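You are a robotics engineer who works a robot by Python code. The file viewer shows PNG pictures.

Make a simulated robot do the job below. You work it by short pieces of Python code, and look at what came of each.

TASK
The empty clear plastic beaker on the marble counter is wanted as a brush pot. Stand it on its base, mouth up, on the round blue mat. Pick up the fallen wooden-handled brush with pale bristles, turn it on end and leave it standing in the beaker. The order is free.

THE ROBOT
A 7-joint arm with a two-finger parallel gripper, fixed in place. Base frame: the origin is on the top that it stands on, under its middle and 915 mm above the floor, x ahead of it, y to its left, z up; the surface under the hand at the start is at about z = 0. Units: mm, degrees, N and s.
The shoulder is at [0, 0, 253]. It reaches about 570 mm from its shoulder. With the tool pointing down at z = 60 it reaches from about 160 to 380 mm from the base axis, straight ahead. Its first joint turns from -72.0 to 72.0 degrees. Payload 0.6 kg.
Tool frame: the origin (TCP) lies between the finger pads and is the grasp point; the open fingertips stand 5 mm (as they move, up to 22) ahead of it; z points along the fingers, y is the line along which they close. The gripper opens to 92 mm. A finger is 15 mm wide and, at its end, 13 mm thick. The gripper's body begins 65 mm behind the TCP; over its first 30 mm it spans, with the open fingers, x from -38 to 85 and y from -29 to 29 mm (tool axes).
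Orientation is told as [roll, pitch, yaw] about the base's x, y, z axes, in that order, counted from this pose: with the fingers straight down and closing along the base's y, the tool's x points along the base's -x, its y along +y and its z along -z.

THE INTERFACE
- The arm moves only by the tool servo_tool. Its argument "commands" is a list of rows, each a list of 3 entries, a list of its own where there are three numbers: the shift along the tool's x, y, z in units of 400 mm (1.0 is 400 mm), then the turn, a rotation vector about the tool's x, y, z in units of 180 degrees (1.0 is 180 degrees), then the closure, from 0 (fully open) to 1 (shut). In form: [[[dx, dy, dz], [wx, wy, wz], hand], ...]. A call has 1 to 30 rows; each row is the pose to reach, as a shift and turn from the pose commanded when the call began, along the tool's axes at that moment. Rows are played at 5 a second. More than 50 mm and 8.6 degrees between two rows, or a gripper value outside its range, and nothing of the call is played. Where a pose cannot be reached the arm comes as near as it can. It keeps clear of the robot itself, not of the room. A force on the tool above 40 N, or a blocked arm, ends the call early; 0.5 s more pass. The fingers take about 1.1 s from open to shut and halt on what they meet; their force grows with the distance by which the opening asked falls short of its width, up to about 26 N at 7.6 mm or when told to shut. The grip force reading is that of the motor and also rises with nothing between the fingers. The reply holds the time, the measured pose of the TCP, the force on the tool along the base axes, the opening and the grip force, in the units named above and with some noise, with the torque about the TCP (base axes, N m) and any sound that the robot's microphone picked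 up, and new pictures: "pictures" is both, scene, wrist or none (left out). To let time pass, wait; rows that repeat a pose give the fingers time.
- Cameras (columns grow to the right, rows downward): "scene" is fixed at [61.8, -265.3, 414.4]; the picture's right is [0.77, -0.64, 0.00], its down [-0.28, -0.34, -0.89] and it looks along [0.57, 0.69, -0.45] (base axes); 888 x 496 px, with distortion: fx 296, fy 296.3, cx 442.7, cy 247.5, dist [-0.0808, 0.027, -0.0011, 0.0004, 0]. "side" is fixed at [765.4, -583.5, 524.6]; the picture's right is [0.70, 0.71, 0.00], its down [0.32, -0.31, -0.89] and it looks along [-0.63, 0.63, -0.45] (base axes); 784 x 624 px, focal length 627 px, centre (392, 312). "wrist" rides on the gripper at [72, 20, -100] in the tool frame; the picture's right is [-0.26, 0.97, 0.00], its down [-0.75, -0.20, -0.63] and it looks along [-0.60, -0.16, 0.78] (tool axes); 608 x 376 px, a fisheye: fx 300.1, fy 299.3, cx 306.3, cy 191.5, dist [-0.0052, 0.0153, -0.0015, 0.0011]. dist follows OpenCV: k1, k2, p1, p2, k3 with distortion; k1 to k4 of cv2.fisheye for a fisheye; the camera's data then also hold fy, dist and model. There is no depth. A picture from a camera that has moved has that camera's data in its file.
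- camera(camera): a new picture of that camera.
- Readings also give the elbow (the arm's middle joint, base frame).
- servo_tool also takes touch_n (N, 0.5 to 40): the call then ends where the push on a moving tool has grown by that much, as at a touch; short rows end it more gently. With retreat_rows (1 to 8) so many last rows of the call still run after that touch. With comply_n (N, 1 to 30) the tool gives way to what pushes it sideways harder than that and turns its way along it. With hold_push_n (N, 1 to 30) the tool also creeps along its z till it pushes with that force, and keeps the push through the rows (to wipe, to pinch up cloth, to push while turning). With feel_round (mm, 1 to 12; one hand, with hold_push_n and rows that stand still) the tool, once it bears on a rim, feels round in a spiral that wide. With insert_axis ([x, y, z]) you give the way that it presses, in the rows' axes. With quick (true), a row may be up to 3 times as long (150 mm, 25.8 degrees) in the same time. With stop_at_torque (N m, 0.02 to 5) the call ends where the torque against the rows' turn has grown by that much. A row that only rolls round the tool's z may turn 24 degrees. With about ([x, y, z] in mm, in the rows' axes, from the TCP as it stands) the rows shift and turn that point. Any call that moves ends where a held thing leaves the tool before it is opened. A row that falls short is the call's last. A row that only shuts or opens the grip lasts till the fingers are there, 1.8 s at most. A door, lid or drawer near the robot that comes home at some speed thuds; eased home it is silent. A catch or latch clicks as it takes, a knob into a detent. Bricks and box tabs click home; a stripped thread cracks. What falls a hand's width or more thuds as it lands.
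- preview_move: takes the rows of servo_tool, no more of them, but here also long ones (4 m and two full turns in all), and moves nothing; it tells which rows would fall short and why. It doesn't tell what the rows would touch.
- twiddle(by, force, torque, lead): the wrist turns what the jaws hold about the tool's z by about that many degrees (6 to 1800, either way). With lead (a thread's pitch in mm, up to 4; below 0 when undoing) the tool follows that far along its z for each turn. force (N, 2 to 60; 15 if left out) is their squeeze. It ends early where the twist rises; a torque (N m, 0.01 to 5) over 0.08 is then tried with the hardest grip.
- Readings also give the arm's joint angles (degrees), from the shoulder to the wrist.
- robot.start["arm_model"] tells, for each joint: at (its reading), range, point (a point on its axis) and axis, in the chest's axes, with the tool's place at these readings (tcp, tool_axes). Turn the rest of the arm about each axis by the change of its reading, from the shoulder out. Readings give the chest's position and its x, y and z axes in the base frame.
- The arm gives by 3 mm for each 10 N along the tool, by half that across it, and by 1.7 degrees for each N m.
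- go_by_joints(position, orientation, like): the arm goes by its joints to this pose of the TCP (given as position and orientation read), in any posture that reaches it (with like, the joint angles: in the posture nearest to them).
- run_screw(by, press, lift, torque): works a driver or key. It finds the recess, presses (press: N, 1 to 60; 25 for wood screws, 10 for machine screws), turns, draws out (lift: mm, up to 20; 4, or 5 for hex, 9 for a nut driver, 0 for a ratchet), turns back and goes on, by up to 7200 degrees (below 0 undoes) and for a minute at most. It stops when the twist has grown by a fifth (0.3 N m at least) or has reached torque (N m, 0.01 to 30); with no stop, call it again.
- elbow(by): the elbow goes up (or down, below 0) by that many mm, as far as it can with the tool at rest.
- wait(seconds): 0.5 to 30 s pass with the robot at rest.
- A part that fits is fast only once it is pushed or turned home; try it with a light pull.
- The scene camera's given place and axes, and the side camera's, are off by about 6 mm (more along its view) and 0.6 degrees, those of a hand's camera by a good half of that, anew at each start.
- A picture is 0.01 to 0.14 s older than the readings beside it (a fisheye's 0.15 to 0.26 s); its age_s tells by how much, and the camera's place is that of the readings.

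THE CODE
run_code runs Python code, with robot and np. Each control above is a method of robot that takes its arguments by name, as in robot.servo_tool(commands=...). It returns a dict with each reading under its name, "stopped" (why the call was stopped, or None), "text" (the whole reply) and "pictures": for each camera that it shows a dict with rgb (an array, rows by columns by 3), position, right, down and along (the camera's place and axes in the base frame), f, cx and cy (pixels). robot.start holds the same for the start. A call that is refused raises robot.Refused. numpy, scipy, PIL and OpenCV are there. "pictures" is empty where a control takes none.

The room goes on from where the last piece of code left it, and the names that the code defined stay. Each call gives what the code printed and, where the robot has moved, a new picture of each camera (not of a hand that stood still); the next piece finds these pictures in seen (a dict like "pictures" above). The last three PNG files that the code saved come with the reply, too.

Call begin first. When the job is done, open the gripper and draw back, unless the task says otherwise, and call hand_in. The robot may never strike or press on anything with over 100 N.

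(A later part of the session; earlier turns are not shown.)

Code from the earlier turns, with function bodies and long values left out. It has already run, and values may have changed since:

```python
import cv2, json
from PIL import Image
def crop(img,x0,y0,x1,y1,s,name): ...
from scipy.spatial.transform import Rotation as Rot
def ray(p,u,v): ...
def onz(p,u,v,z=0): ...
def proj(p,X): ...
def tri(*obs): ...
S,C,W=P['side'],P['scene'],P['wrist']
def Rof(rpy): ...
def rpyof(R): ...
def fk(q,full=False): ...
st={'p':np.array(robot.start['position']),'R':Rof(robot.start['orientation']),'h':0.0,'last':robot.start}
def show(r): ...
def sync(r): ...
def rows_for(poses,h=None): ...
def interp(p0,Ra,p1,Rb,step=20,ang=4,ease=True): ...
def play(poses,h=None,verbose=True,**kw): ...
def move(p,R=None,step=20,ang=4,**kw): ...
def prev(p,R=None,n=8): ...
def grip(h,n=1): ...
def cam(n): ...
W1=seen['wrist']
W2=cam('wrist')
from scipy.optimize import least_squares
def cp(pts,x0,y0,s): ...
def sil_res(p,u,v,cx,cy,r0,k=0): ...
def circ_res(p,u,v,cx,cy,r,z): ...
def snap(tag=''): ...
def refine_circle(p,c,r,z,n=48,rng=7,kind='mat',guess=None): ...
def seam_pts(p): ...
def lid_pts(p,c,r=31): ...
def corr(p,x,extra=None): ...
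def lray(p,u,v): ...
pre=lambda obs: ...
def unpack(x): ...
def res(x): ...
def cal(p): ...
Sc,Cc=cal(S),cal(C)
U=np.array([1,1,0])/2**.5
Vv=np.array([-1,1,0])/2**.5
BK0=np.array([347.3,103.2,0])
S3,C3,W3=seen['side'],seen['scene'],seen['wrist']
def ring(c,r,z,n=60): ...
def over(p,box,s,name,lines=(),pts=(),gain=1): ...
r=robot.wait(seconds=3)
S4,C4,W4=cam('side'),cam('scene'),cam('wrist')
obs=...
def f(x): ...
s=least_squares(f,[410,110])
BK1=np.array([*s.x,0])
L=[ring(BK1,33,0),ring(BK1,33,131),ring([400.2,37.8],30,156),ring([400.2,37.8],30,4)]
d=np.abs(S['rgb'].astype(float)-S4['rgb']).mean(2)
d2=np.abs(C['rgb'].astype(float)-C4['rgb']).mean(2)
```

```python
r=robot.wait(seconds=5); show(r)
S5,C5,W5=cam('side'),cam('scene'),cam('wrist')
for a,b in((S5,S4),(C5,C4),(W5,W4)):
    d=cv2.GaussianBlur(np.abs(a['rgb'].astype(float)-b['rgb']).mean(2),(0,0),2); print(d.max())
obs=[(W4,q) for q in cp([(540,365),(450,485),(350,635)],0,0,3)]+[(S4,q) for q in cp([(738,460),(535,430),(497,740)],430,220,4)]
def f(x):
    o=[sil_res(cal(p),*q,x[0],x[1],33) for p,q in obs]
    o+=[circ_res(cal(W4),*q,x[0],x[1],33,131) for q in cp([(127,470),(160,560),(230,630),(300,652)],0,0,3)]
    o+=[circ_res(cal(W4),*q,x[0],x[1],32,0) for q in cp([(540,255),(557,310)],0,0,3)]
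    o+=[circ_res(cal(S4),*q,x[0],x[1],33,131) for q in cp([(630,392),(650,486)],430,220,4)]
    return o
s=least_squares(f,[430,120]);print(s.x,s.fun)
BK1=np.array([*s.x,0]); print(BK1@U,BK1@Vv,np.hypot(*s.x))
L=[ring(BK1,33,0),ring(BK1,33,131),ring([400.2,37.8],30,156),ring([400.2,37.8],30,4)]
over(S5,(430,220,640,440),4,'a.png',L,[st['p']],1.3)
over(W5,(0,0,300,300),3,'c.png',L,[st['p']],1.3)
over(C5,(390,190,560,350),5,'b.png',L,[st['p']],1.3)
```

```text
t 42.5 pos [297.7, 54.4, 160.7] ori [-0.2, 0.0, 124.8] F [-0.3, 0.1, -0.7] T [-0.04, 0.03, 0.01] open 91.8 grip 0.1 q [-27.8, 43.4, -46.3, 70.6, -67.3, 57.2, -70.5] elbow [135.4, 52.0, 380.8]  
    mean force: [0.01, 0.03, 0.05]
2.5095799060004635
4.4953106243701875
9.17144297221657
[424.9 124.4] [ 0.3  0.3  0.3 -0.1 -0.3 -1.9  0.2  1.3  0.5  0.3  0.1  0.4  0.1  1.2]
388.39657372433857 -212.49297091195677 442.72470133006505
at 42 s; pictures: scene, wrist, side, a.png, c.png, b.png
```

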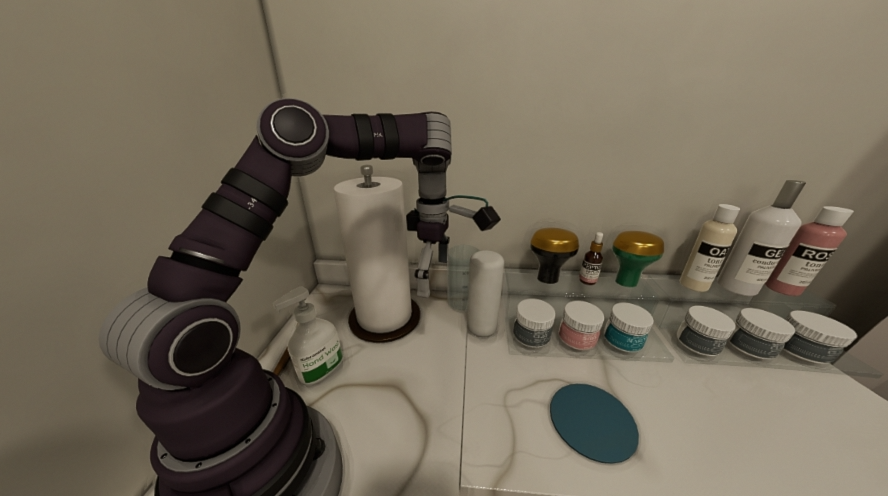

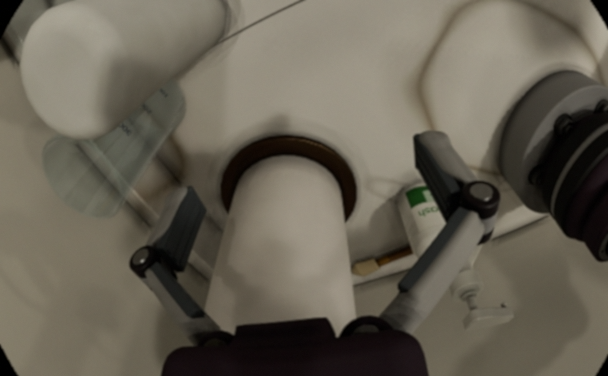

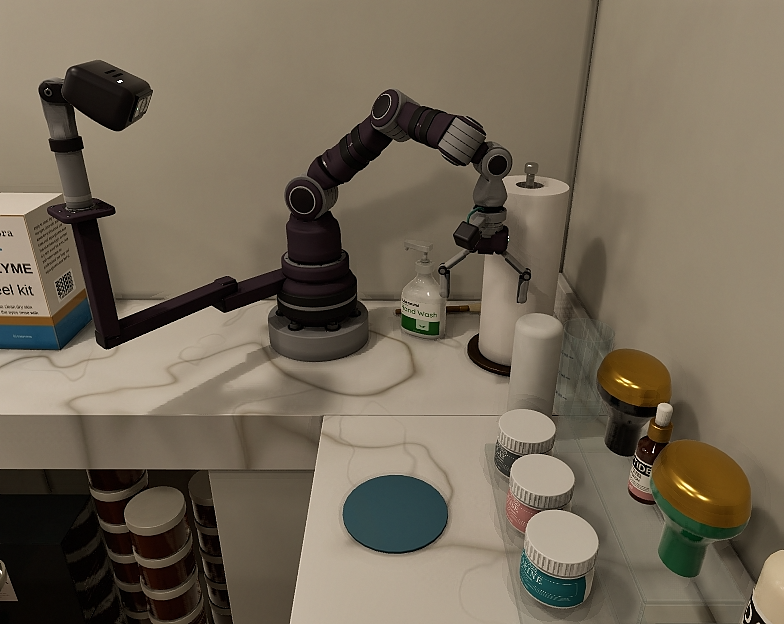

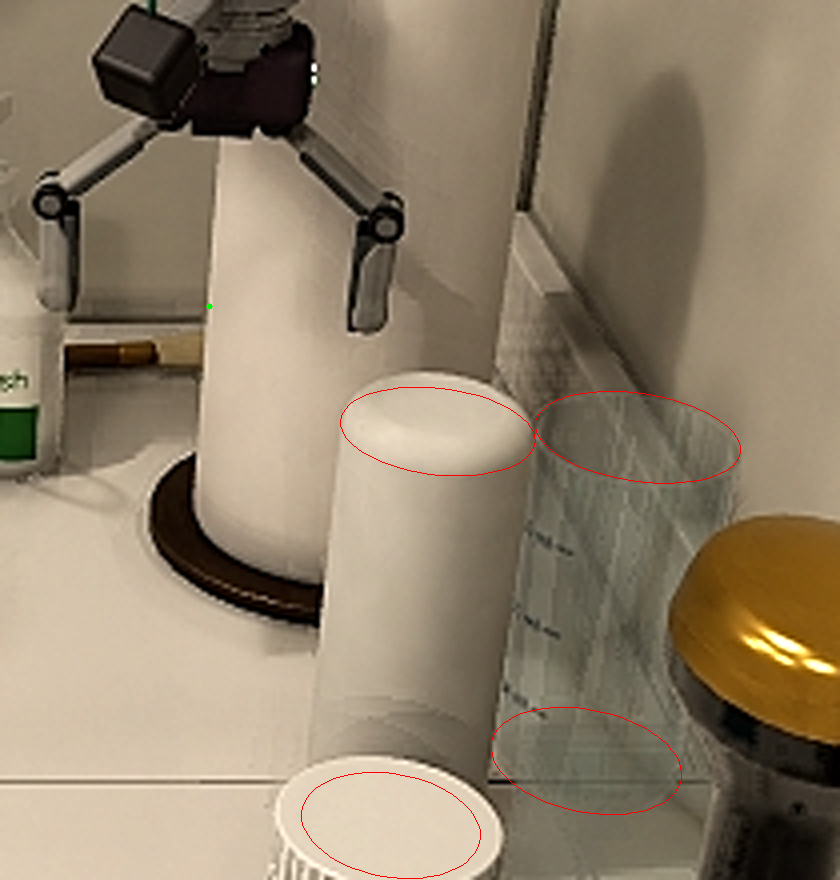

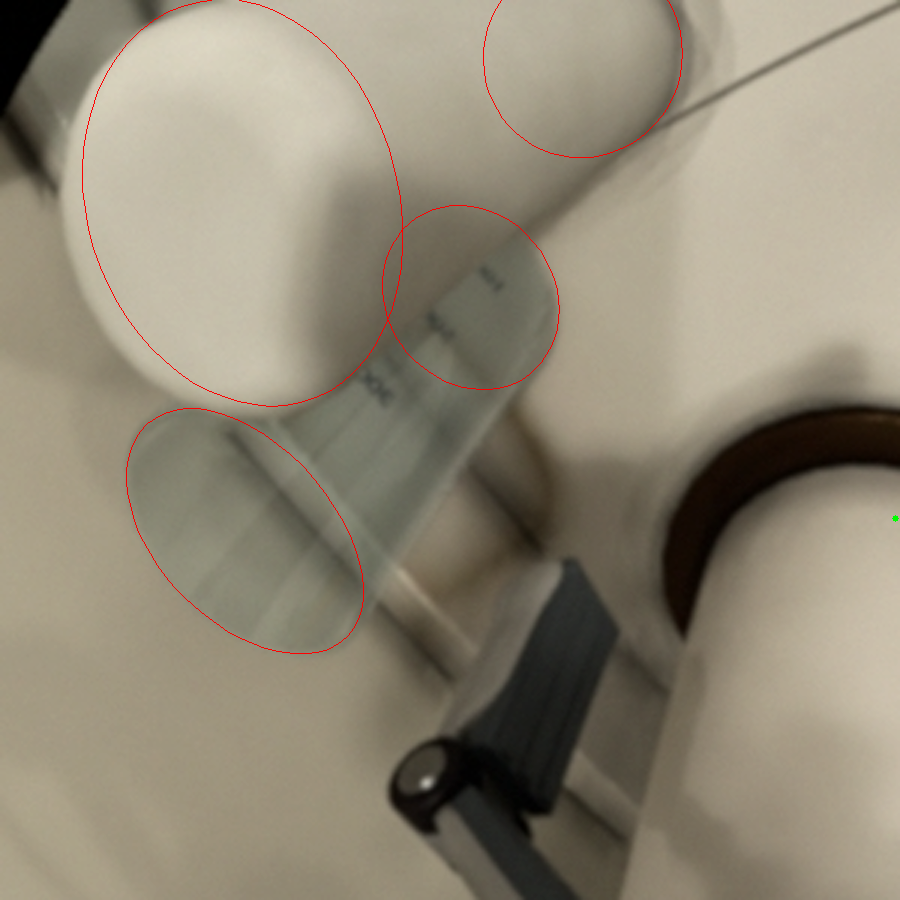

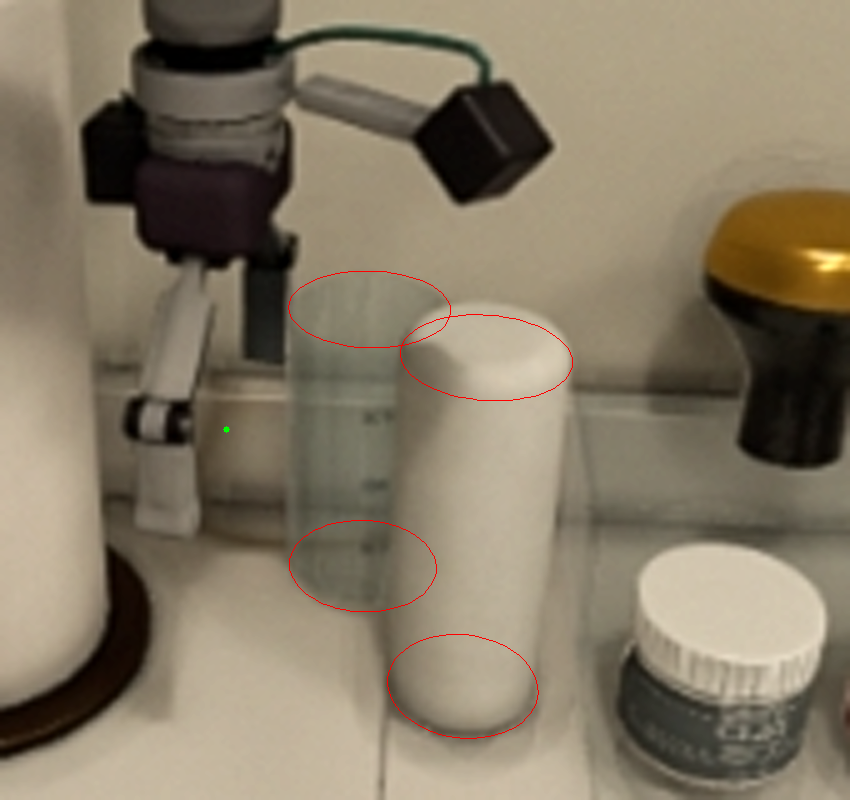

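```python
def Rt(th,psi,roll=0):
    return Rof([0,-th,psi])@Rot.from_rotvec([0,0,np.radians(roll)]).as_matrix()
r=move([270,0,215],[0,0,110])
r=move([265,-10,230],[0,0,25],ang=6)
r=move([330,65,225],Rt(25,30))
W6=snap('pre')
L=[ring(BK1,33,0),ring(BK1,33,131)]
over(W6,(150,0,500,330),3,'a.png',L,[],1.3)
```

```text
t 44.4 pos [270.8, 1.3, 215.2] ori [-0.1, 0.1, 110.0] F [0.0, -0.5, -0.6] T [-0.01, 0.02, -0.01] open 91.8 grip 0.1 q [-19.4, 29.0, -44.9, 75.5, -71.2, 68.8, -61.6] elbow [104.8, 19.2, 413.1]  
    joints allow a turn about the tool's z of: [330.0, -120.0]
t 49.0 pos [265.0, -9.8, 229.9] ori [-0.2, 0.2, 25.0] F [-0.4, 0.9, -0.2] T [-0.02, 0.02, -0.01] open 91.8 grip 0.0 q [-9.8, 19.4, -24.1, 81.6, -38.7, 77.9, 0.0] elbow [84.0, 5.3, 425.3]  
    joints allow a turn about the tool's z of: [260.0, -200.0]
t 51.5 pos [329.9, 63.9, 224.6] ori [-0.3, -24.8, 30.2] F [0.6, -0.7, -1.1] T [-0.03, -0.01, 0.01] open 91.8 grip 0.3 q [-20.1, 19.2, -25.3, 89.1, -31.4, 46.9, -4.4] elbow [77.9, 19.7, 425.9]  
    joints allow a turn about the tool's z of: [190.0, -190.0]
at 52 s; pictures: scene, wrist, side, a.png
```

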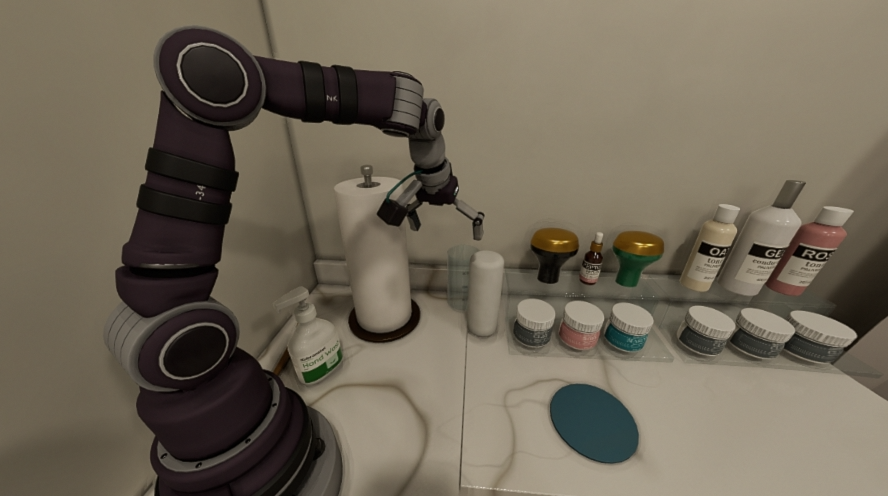

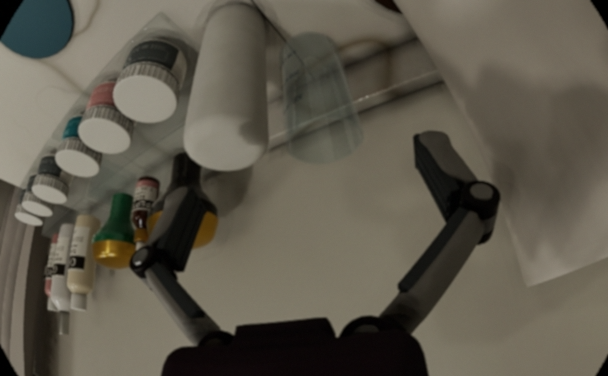

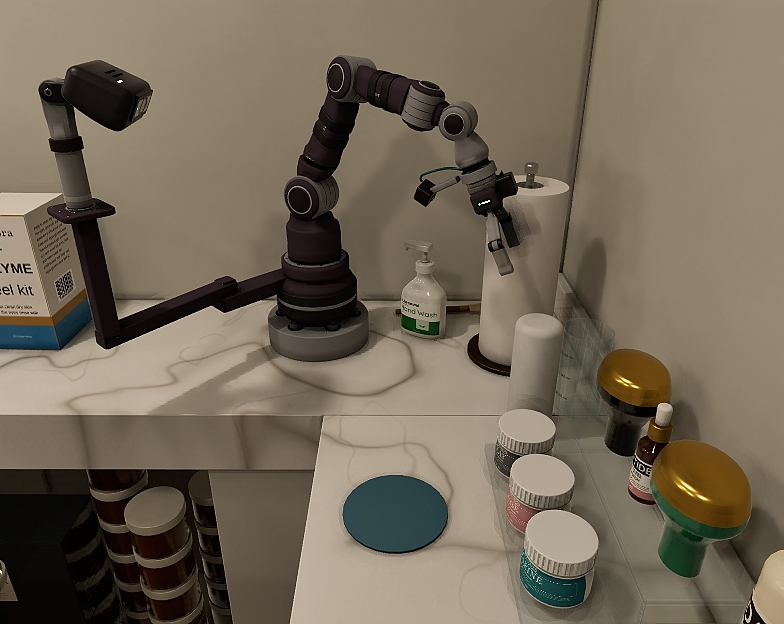

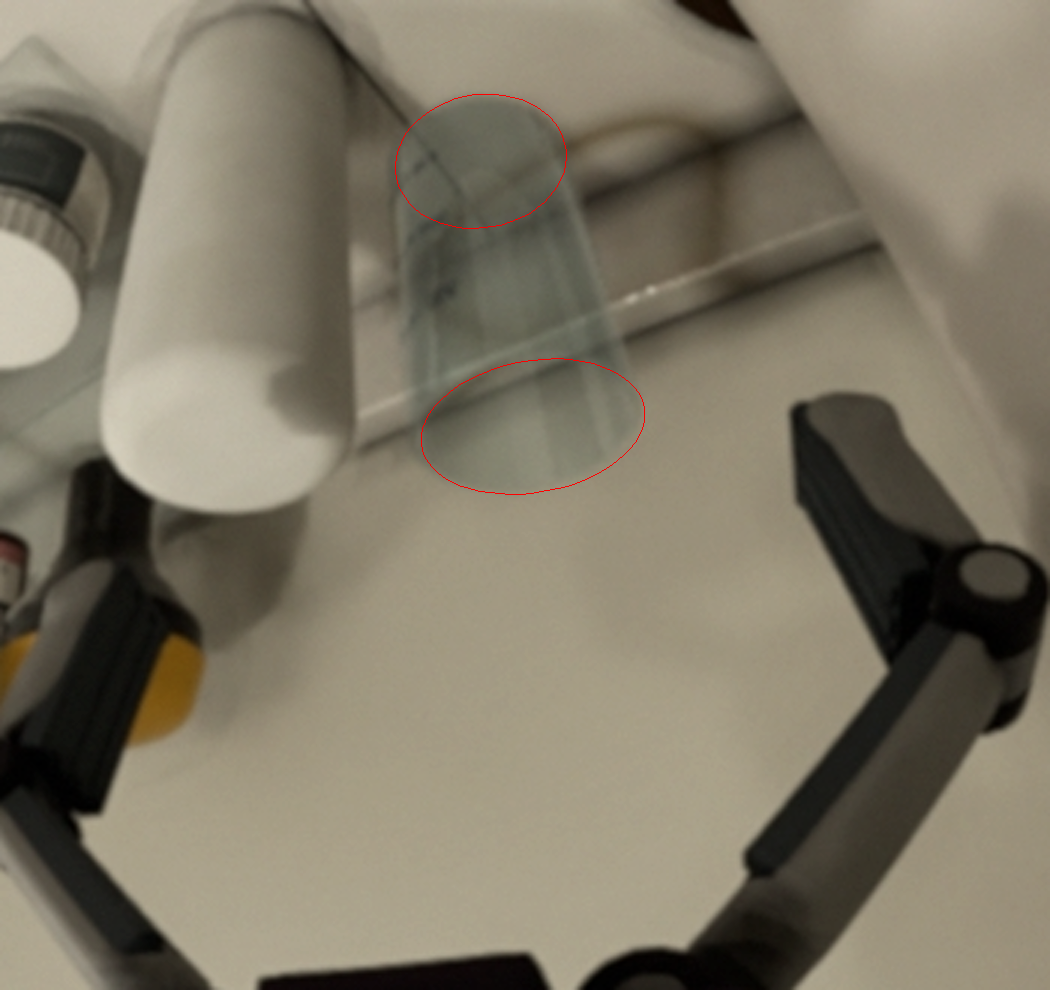

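```python
def box(x0,x1,y0,y1,z0,z1,d=4):
    g=[np.linspace(a,b,max(2,int(abs(b-a)/d)+1)) for a,b in((x0,x1),(y0,y1),(z0,z1))]
    G=np.stack(np.meshgrid(*g,indexing='ij'),-1)
    m=np.zeros(G.shape[:3],bool);m[0]=m[-1]=True;m[:,0]=m[:,-1]=True;m[:,:,0]=m[:,:,-1]=True
    return G[m]
def hand(op):
    lat=op/2-5; f=np.sqrt(57**2-lat**2)-np.sqrt(57**2-41**2); parts={}
    for s in(1,-1):
        kz=-29+f; ky=s*(op/2+8)
        P_=[box(-7.5,7.5,s*op/2,s*(op/2+13),kz,5+f,3),box(-10,10,ky-7.5,ky+7.5,kz-7.5,kz+7.5,3)]
        for k in np.linspace(0,1,10):
            y=ky+(s*13-ky)*k; z=kz+(-69-kz)*k; P_.append(box(-7,7,y-5,y+5,z-5,z+5,5))
        parts['f%+d'%s]=np.vstack(P_)
    parts['body']=np.vstack([box(-20,20,-29,29,-92,-65),box(-38,-20,-20,20,-97,-68)])
    a=np.linspace(0,2*np.pi,24)
    parts['neck']=np.vstack([np.stack([27*np.cos(a),27*np.sin(a),np.full(24,z)],1) for z in np.arange(-160,-92,8)])
    Ac=np.array([[-0.26,0.97,0],[-0.75,-0.2,-0.63],[-0.6,-0.16,0.78]])
    parts['cam']=np.vstack([box(-14,14,-14,14,-26,2)@Ac+[72,20,-100]]+[box(-4,4,-4,4,-4,4)+np.array([25,7,-114])*(1-k)+np.array([72,20,-112])*k for k in np.linspace(0,1,7)])
    return parts
def handw(p,R,op): return {k:v@R.T+p for k,v in hand(op).items()}
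S6,C6=seen['side'],seen['scene']
def overh(p,box_,s,name,pts,lines=(),gain=1.3):
    over(p,box_,s,name,lines,(),gain); im=np.array(Image.open(name)); x0,y0=box_[:2]
    uv=(proj(cal(p),pts)-[x0,y0]+0.5)*s-0.5
    for u,v in uv:
        if 0<=u<im.shape[1] and 0<=v<im.shape[0]: im[int(v),int(u)]=(0,255,0)
    Image.fromarray(im).save(name)
Hp=np.vstack(list(handw(st['p'],st['R'],92).values()))
overh(S6,(400,90,560,290),5,'a.png',Hp)
overh(C6,(360,90,510,260),6,'b.png',Hp)
w6=cal(W6)
uv_=lambda X:np.round([X@U,X@Vv,X[2]],1)
print('splash foot',[uv_(onz(w6,*q)) for q in cp([(590,205),(790,120),(370,300)],150,0,3)],uv_(onz(Cc,317,284)),uv_(onz(cal(W2),580.5,58)))
print('splash top corner',uv_(tri((Cc,*cp([(298,172)],240,220,4)[0]),(cal(W2),603.5,95),(cal(W1),574,100))[0]))
print('splash wall corner',uv_(tri((Cc,*cp([(310,158)],240,220,4)[0]),(cal(W2),603,101),(cal(W1),574,106),(Sc,*cp([(762,210)],370,220,4)[0]))[0]))
print('riser corner',uv_(onz(cal(W2),197,120,0)),uv_(onz(cal(W1),248,134,0)),tri((cal(W2),197,120),(cal(W1),248,134),(cal(W),364,156)))
crop(C['rgb'],470,220,680,380,6,'c.png')
```

```text
splash foot [array([ 430.5, -184.3,    0. ]), array([427.9, -95.1,   0. ]), array([ 427.1, -288.3,    0. ])] [424.7 153.1   0. ] [432.9 156.9   0. ]
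splash top corner [433.2 152.   60.8]
splash wall corner [444.7 151.1  62. ]
riser corner [ 246.  -304.7    0. ] [ 249.1 -305.8    0. ] (array([393.6, -41.5,  -4.1]), [0.9, 1.3, 1.2])
at 52 s; pictures: a.png, b.png, c.png
```

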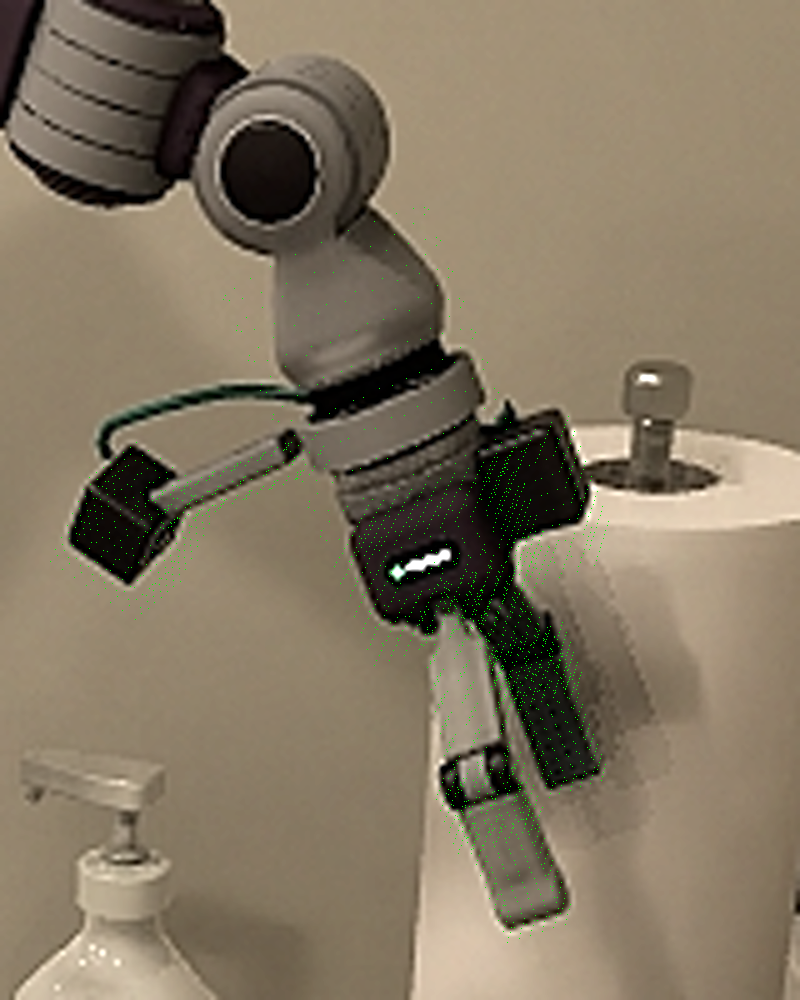

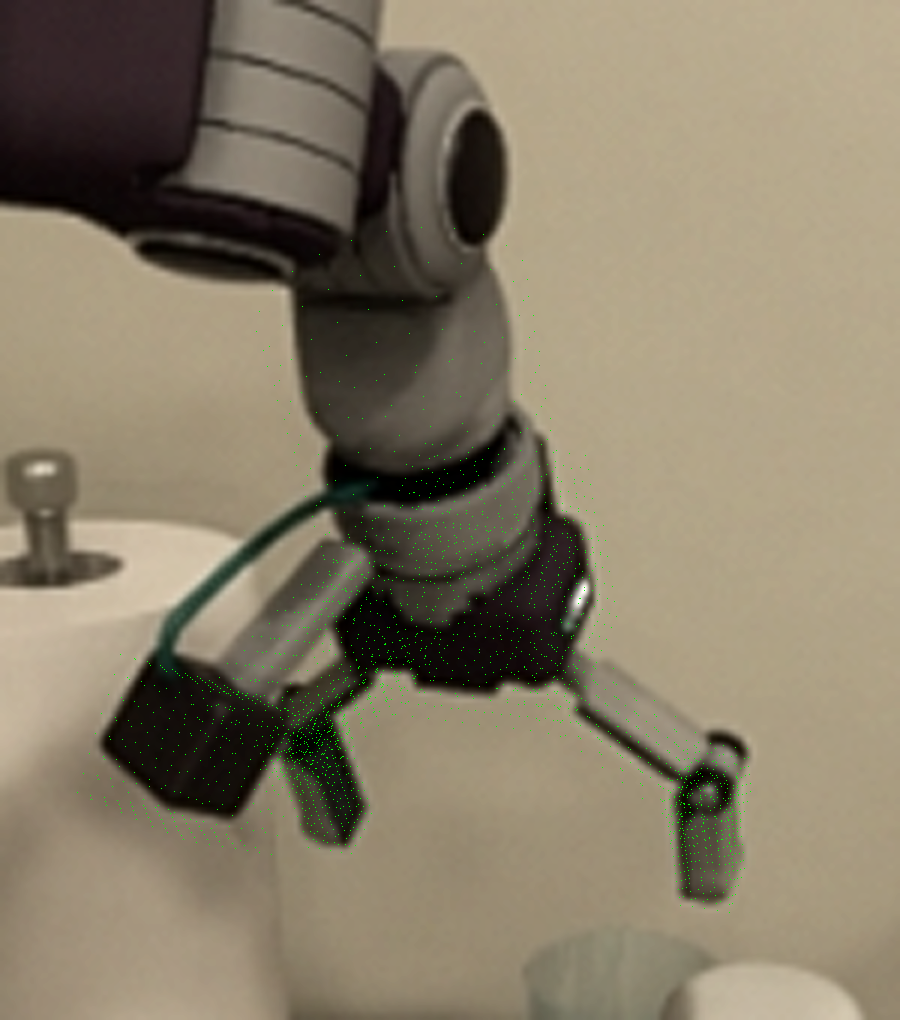

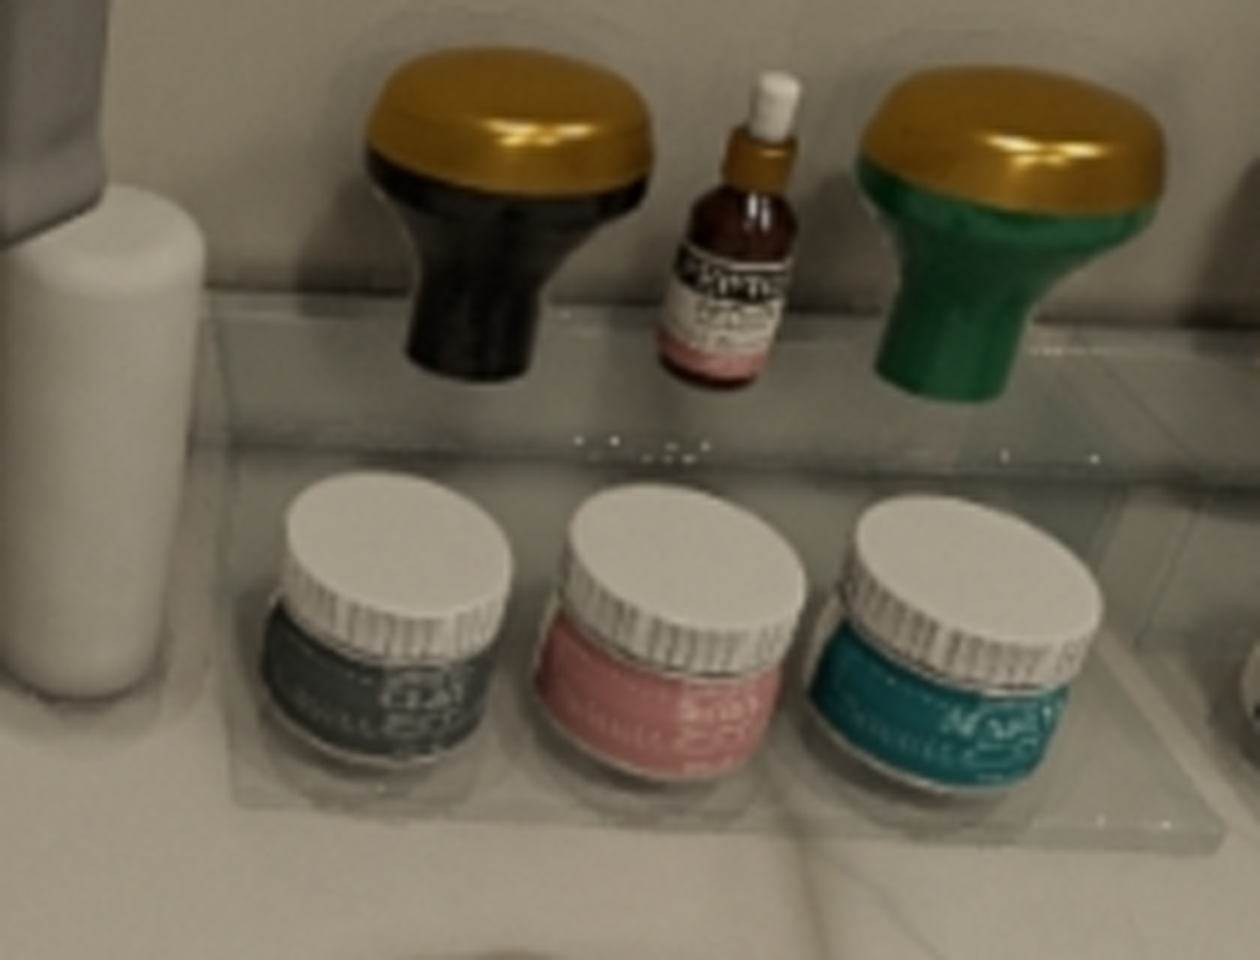

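```python
def dcyl(P_,c,r,h):
    dr=np.hypot(P_[:,0]-c[0],P_[:,1]-c[1])-r; dz=P_[:,2]-h
    return np.where((dr>0)&(dz>0),np.hypot(dr,dz),np.maximum(dr,dz))
def dbox(P_,lo,hi):
    Q=np.stack([P_@U,P_@Vv,P_[:,2]],1); d=np.maximum(np.array(lo)-Q,Q-np.array(hi))
    return np.linalg.norm(np.maximum(d,0),axis=1)+np.minimum(d.max(1),0)
gold=tri((Cc,554,235),(Sc,635,364))[0]; print('gold',gold,uv_(gold))
OBS={'wcyl':lambda P_:dcyl(P_,(400,38),30.5,165),
 'roll':lambda P_:np.minimum.reduce([dcyl(P_,(267.5,191),57,286),dcyl(P_,(267.5,191),9,319),dcyl(P_,(267.5,191),76,13)]),
 'wallR':lambda P_:444-P_@U,'splash':lambda P_:dbox(P_,(427,-999,-50),(500,200,63)),
 'wallB':lambda P_:150-P_@Vv,'riser':lambda P_:dbox(P_,(244,-999,-50),(500,-302,85)),
 'gold':lambda P_:dcyl(P_,gold,45,gold[2]+5),'table':lambda P_:P_[:,2],
 'soap':lambda P_:dcyl(P_,(120,136),48,172),
 'scam':lambda P_:np.minimum(np.linalg.norm(P_-[45,-285,430],axis=1)-70,dcyl(P_,(0,-320),45,450))}
def clear(p,R,op,extra=None,skip=()):
    Hh=handw(np.array(p,float),R,op)
    if extra is not None: Hh['held']=extra
    out={}
    for k,f in OBS.items():
        if k in skip: continue
        d,n=min((f(v).min(),n) for n,v in Hh.items()); out[k]=(round(float(d),1),n)
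    return sorted(out.items(),key=lambda t:t[1][0])[:3]
SH=np.array([0,0,252.])
for th in(25,28,32,38):
  for psi in(25,30,35,40,45):
    R=Rt(th,psi); p=BK1+[0,0,114]
    print(th,psi,'wrist d',round(np.linalg.norm(p-184*R[:,2]-SH)),round(np.linalg.norm(p+[0,0,40]-184*R[:,2]-SH)),clear(p,R,84))
```

```text
gold [542.1  -1.5 178.1] [ 382.3 -384.3  178.1]
25 25 wrist d 367 372 [('wcyl', (7.1, 'f-1')), ('wallR', (26.9, 'f+1')), ('roll', (31.2, 'cam'))]
25 30 wrist d 369 374 [('wcyl', (7.9, 'body')), ('wallR', (31.2, 'f+1')), ('riser', (41.2, 'f-1'))]
25 35 wrist d 371 376 [('wcyl', (6.1, 'body')), ('wallR', (35.7, 'f+1')), ('riser', (40.1, 'f-1'))]
25 40 wrist d 374 379 [('wcyl', (5.3, 'body')), ('riser', (39.3, 'f-1')), ('wallR', (40.3, 'f+1'))]
25 45 wrist d 377 383 [('wcyl', (5.3, 'body')), ('riser', (38.9, 'f-1')), ('wallR', (45.1, 'f+1'))]
28 25 wrist d 358 363 [('wcyl', (5.8, 'f-1')), ('wallR', (26.7, 'f+1')), ('roll', (31.8, 'cam'))]
28 30 wrist d 360 365 [('wcyl', (5.9, 'body')), ('wallR', (31.0, 'f+1')), ('riser', (41.1, 'f-1'))]
28 35 wrist d 363 368 [('wcyl', (3.4, 'body')), ('wallR', (35.5, 'f+1')), ('riser', (39.9, 'f-1'))]
28 40 wrist d 366 371 [('wcyl', (2.0, 'body')), ('riser', (39.2, 'f-1')), ('wallR', (40.1, 'f+1'))]
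28 45 wrist d 370 375 [('wcyl', (1.7, 'body')), ('riser', (38.8, 'f-1')), ('wallR', (44.9, 'f+1'))]
32 25 wrist d 347 351 [('wcyl', (4.3, 'f-1')), ('wallR', (26.5, 'f+1')), ('roll', (32.3, 'cam'))]
32 30 wrist d 349 354 [('wcyl', (4.1, 'body')), ('wallR', (30.7, 'f+1')), ('riser', (40.8, 'f-1'))]
32 35 wrist d 352 357 [('wcyl', (1.2, 'body')), ('wallR', (35.2, 'f+1')), ('riser', (39.7, 'f-1'))]
32 40 wrist d 356 360 [('wcyl', (-0.8, 'body')), ('riser', (39.1, 'f-1')), ('wallR', (39.8, 'f+1'))]
32 45 wrist d 361 365 [('wcyl', (-1.7, 'body')), ('riser', (38.7, 'f-1')), ('wallR', (44.6, 'f+1'))]
38 25 wrist d 331 335 [('wcyl', (2.2, 'f-1')), ('wallR', (26.2, 'f+1')), ('roll', (32.9, 'cam'))]
38 30 wrist d 334 337 [('wcyl', (2.9, 'body')), ('wallR', (30.4, 'f+1')), ('riser', (40.5, 'f-1'))]
38 35 wrist d 337 341 [('wcyl', (-1.7, 'body')), ('wallR', (34.9, 'f+1')), ('riser', (39.5, 'f-1'))]
38 40 wrist d 342 345 [('wcyl', (-5.0, 'body')), ('riser', (38.9, 'f-1')), ('wallR', (39.5, 'f+1'))]
38 45 wrist d 348 351 [('wcyl', (-5.7, 'body')), ('riser', (38.7, 'f-1')), ('wallR', (44.3, 'f+1'))]
at 52 s; pictures: none, as the robot has not moved
```

```python
RG=Rt(25,30); PG=BK1+[0,0,118]; lat=RG[:,1]
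def beak(p,zg=118): return np.vstack([ring(p,33.5,p[2]-zg+z,36) for z in np.linspace(0,131,14)])
print('in')
pre_=PG+np.array([-14,-6,48])+lat*2
for k in np.linspace(0,1,6):
    p=pre_+(PG+lat*1.5-pre_)*k
    Hh=handw(p,RG,86); B=beak(PG); from scipy.spatial import cKDTree
    db=cKDTree(np.vstack([ring(BK1,33,z,120) for z in np.arange(90,132,2)])).query(np.vstack(list(Hh.values())))[0].min()
    print(p,round(np.linalg.norm(p-184*RG[:,2]-SH)),round(db,1),clear(p,RG,86))
print('to pre')
for k in np.linspace(0,1,5):
    p=st['p']+(pre_+[0,0,22]+[-12,-6,0]-st['p'])*k; print(p,round(np.linalg.norm(p-184*RG[:,2]-SH)),clear(p,RG,92))
print('out')
way=[PG,PG+[-3,2,20],np.array([400,122,175]),np.array([365,108,205]),np.array([335,75,215]),np.array([305,20,215])]
for a,b in zip(way[:-1],way[1:]):
    for k in (0.33,0.66,1):
        p=a+(b-a)*k; print(p,round(np.linalg.norm(p-184*RG[:,2]-SH)),clear(p,RG,66,beak(p),skip=('table',)))
```

```text
in
[409.9 120.1 166. ] 361 27.7 [('wcyl', (11.4, 'f-1')), ('roll', (41.3, 'f+1')), ('wallR', (44.9, 'f+1'))]
[412.7 121.2 156.4] 362 18.7 [('wcyl', (7.2, 'f-1')), ('roll', (41.5, 'cam')), ('wallR', (42.1, 'f+1'))]
[415.6 122.3 146.8] 363 11.1 [('wcyl', (5.7, 'f-1')), ('wallR', (39.3, 'f+1')), ('roll', (41.4, 'cam'))]
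[418.4 123.5 137.2] 365 7.7 [('wcyl', (5.5, 'f-1')), ('wallR', (36.5, 'f+1')), ('roll', (41.3, 'cam'))]
[421.3 124.6 127.6] 367 8.1 [('wcyl', (8.4, 'f-1')), ('wallR', (33.7, 'f+1')), ('roll', (41.3, 'cam'))]
[424.1 125.7 118. ] 369 8.5 [('wcyl', (9.9, 'body')), ('wallR', (30.9, 'f+1')), ('roll', (41.2, 'cam'))]
to pre
[330.  65. 225.] 299 [('roll', (22.4, 'f+1')), ('wcyl', (56.5, 'f-1')), ('soap', (134.2, 'cam'))]
[347.   77.3 215.8] 311 [('roll', (19.7, 'f+1')), ('wcyl', (43.1, 'f-1')), ('wallR', (120.1, 'f+1'))]
[363.9  89.6 206.5] 324 [('roll', (18.0, 'f+1')), ('wcyl', (33.8, 'f-1')), ('wallR', (99.4, 'f+1'))]
[380.9 101.8 197.2] 339 [('roll', (21.1, 'f+1')), ('wcyl', (24.5, 'f-1')), ('wallR', (78.8, 'f+1'))]
[397.9 114.1 188. ] 354 [('wcyl', (15.4, 'f-1')), ('roll', (29.2, 'f+1')), ('wallR', (58.1, 'f+1'))]
out
[423.9 125.  124.6] 369 [('splash', (5.4, 'held')), ('wcyl', (13.3, 'body')), ('wallR', (22.4, 'held'))]
[422.9 125.7 131.2] 369 [('splash', (5.6, 'held')), ('wcyl', (15.8, 'f-1')), ('wallR', (22.6, 'held'))]
[421.9 126.4 138. ] 369 [('splash', (5.9, 'held')), ('wcyl', (15.7, 'f-1')), ('wallR', (22.9, 'held'))]
[414.7 124.9 150.2] 364 [('wcyl', (11.5, 'f-1')), ('splash', (12.0, 'held')), ('wallR', (29.0, 'held'))]
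[407.4 123.5 162.4] 359 [('wcyl', (11.6, 'f-1')), ('splash', (18.1, 'held')), ('wallR', (35.1, 'held'))]
[400. 122. 175.] 354 [('wcyl', (15.3, 'f-1')), ('splash', (24.5, 'held')), ('roll', (37.2, 'cam'))]
[388.4 117.4 184.9] 345 [('wcyl', (10.8, 'f-1')), ('roll', (32.5, 'f+1')), ('splash', (36.1, 'held'))]
[376.9 112.8 194.8] 337 [('wcyl', (13.7, 'f-1')), ('roll', (25.0, 'f+1')), ('splash', (49.3, 'held'))]
[365 108 205] 328 [('wcyl', (14.3, 'held')), ('roll', (18.6, 'f+1')), ('splash', (63.8, 'held'))]
[355.1  97.1 208.3] 318 [('wcyl', (10.2, 'held')), ('roll', (20.1, 'f+1')), ('splash', (78.7, 'held'))]
[345.2  86.2 211.6] 309 [('wcyl', (9.0, 'held')), ('roll', (24.1, 'f+1')), ('riser', (85.9, 'held'))]
[335  75 215] 300 [('wcyl', (10.8, 'held')), ('roll', (28.7, 'f+1')), ('riser', (85.6, 'held'))]
[325.1  56.8 215. ] 289 [('wcyl', (13.4, 'held')), ('roll', (40.3, 'f+1')), ('riser', (79.8, 'held'))]
[315.2  38.7 215. ] 280 [('wcyl', (20.8, 'held')), ('roll', (54.5, 'f+1')), ('riser', (74.0, 'held'))]
[305  20 215] 271 [('wcyl', (32.7, 'held')), ('riser', (69.2, 'held')), ('roll', (70.2, 'f+1'))]
at 52 s; pictures: none, as the robot has not moved
```

```python
r=move([395,115,195],RG,step=15)
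if not r['bad']:
    r=play([(st['p'],st['R'])]*2,h=0.07)
    r=move(PG+np.array([-5,1,48]),RG,step=10,touch_n=4)
W7=snap('above')
L=[ring(BK1,33,0),ring(BK1,33,131)]
over(W7,(100,0,500,330),3,'a.png',L,[],1.3)
S7=cam('side');over(S7,(470,200,660,440),4,'b.png',L,[st['p']],1.3)
```

```text
t 54.3 pos [396.0, 114.0, 195.2] ori [-0.1, -25.1, 30.0] F [-0.4, 0.0, 1.3] T [0.01, 0.02, 0.01] open 91.8 grip 0.0 q [-14.7, 45.0, -11.9, 54.6, -29.9, 53.2, 6.5] elbow [145.9, 34.7, 371.4]  
    joints allow a turn about the tool's z of: [250.0, -220.0]
t 55.0 pos [396.0, 114.0, 195.1] ori [-0.1, -25.1, 30.0] F [0.0, 0.2, -0.2] T [-0.02, 0.01, -0.04] open 85.9 grip 0.0 q [-14.7, 45.0, -11.9, 54.6, -29.9, 53.2, 6.5] elbow [145.9, 34.7, 371.4]  
    mean force: [0.08, -0.35, 0.2] | joints allow a turn about the tool's z of: [250.0, -220.0]
t 57.1 pos [419.5, 125.6, 166.8] ori [0.0, -25.0, 30.0] F [-0.5, 0.5, -0.3] T [0.01, 0.0, 0.0] open 85.9 grip 0.1 q [-12.6, 59.2, -6.1, 36.5, -25.5, 57.8, 5.4] elbow [168.4, 36.9, 330.7]  
    joints allow a turn about the tool's z of: [220.0, -190.0]
at 58 s; pictures: scene, wrist, side, a.png, b.png
```

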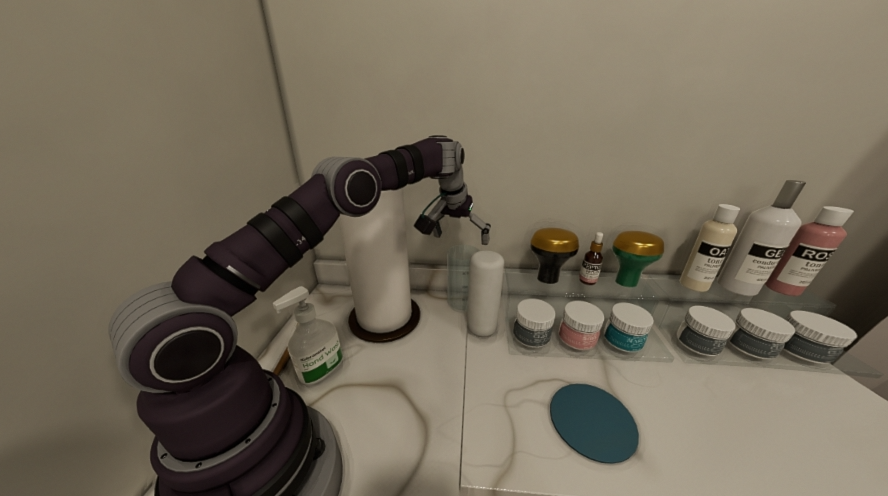

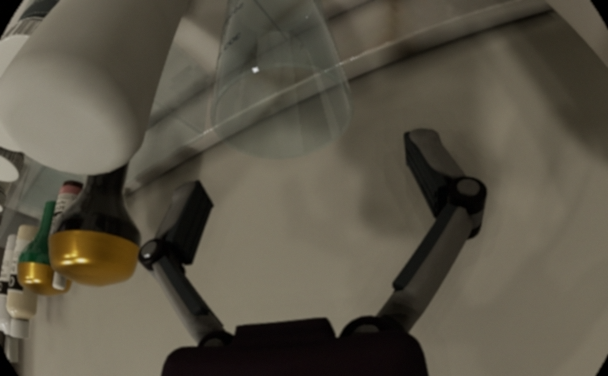

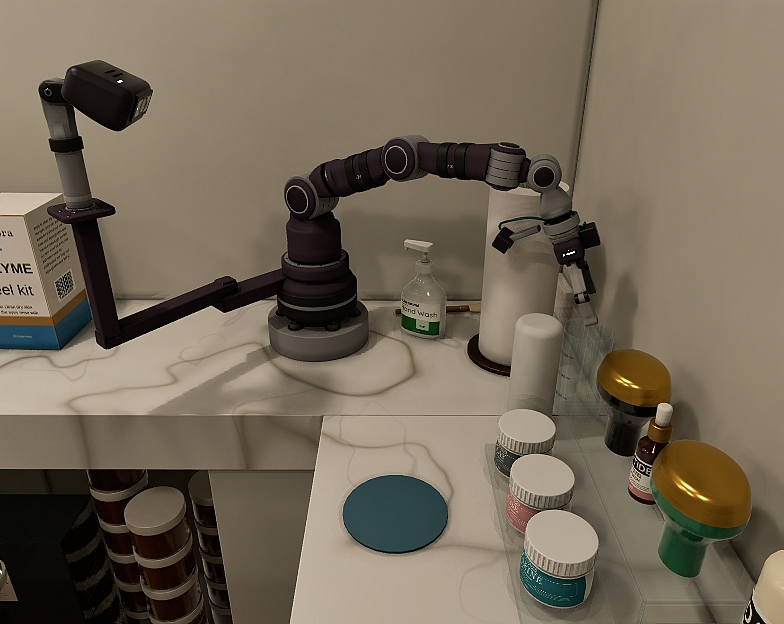

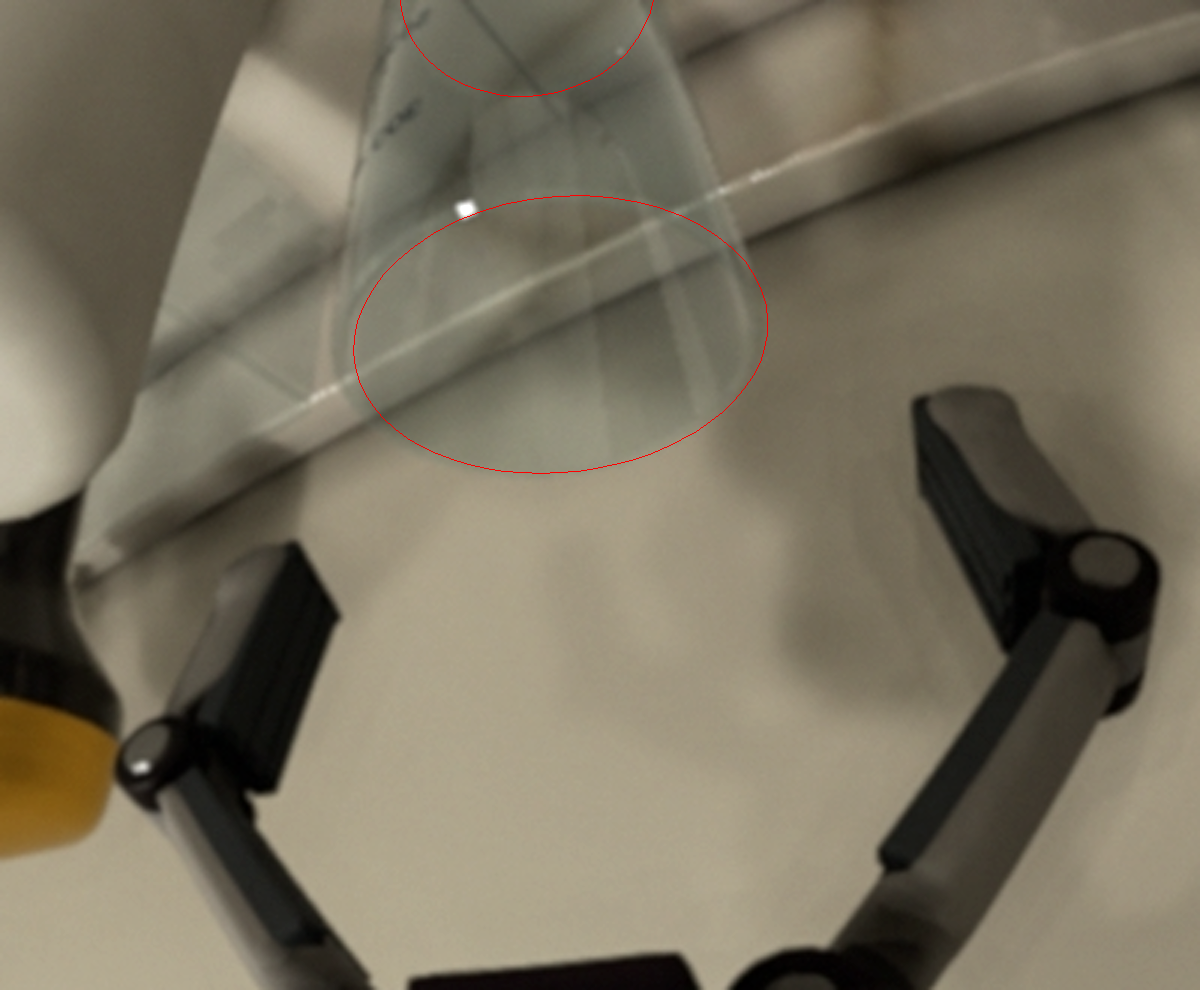

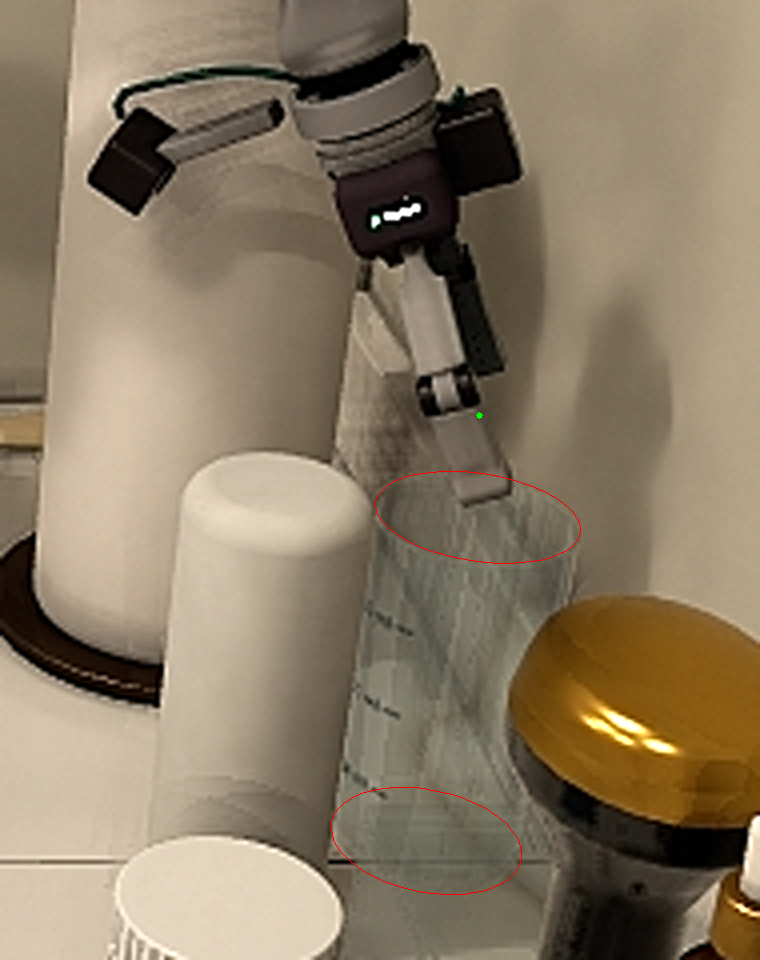

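```python
BK1=BK1-lat*1.8
PG=BK1+[0,0,117]
r=move(PG+lat*1.0+[0,0,22],RG,step=5,touch_n=2.5)
if not r['bad']: r=move(PG+lat*0.5,RG,step=5,touch_n=2.5)
W7=snap('at')
L=[ring(BK1,33.5,0),ring(BK1,33.5,131),ring([400.2,37.8],30,156)]
over(W7,(0,0,608,376),2,'a.png',L,[st['p']],1.3)
S7=cam('side');over(S7,(470,200,660,440),4,'b.png',L,[st['p']],1.3)
C7=cam('scene');over(C7,(390,190,560,350),5,'c.png',L,[st['p']],1.3)
```

```text
t 60.0 pos [425.3, 123.9, 138.7] ori [-0.1, -25.1, 29.9] F [-0.5, -0.4, -0.1] T [0.01, 0.0, -0.03] open 85.9 grip 0.0 q [-12.5, 63.9, -6.9, 35.7, -24.5, 53.8, 4.1] elbow [176.9, 33.8, 313.7]  
    joints allow a turn about the tool's z of: [220.0, -190.0]
t 62.1 pos [426.1, 124.0, 116.2] ori [-0.1, -25.1, 30.1] F [-1.2, -0.6, -0.1] T [0.02, 0.02, -0.01] open 85.9 grip 0.1 q [-13.3, 65.5, -9.1, 39.6, -24.5, 48.1, 3.5] elbow [178.0, 39.0, 311.2]  
    joints allow a turn about the tool's z of: [230.0, -200.0]
at 63 s; pictures: scene, wrist, side, a.png, b.png, c.png
```

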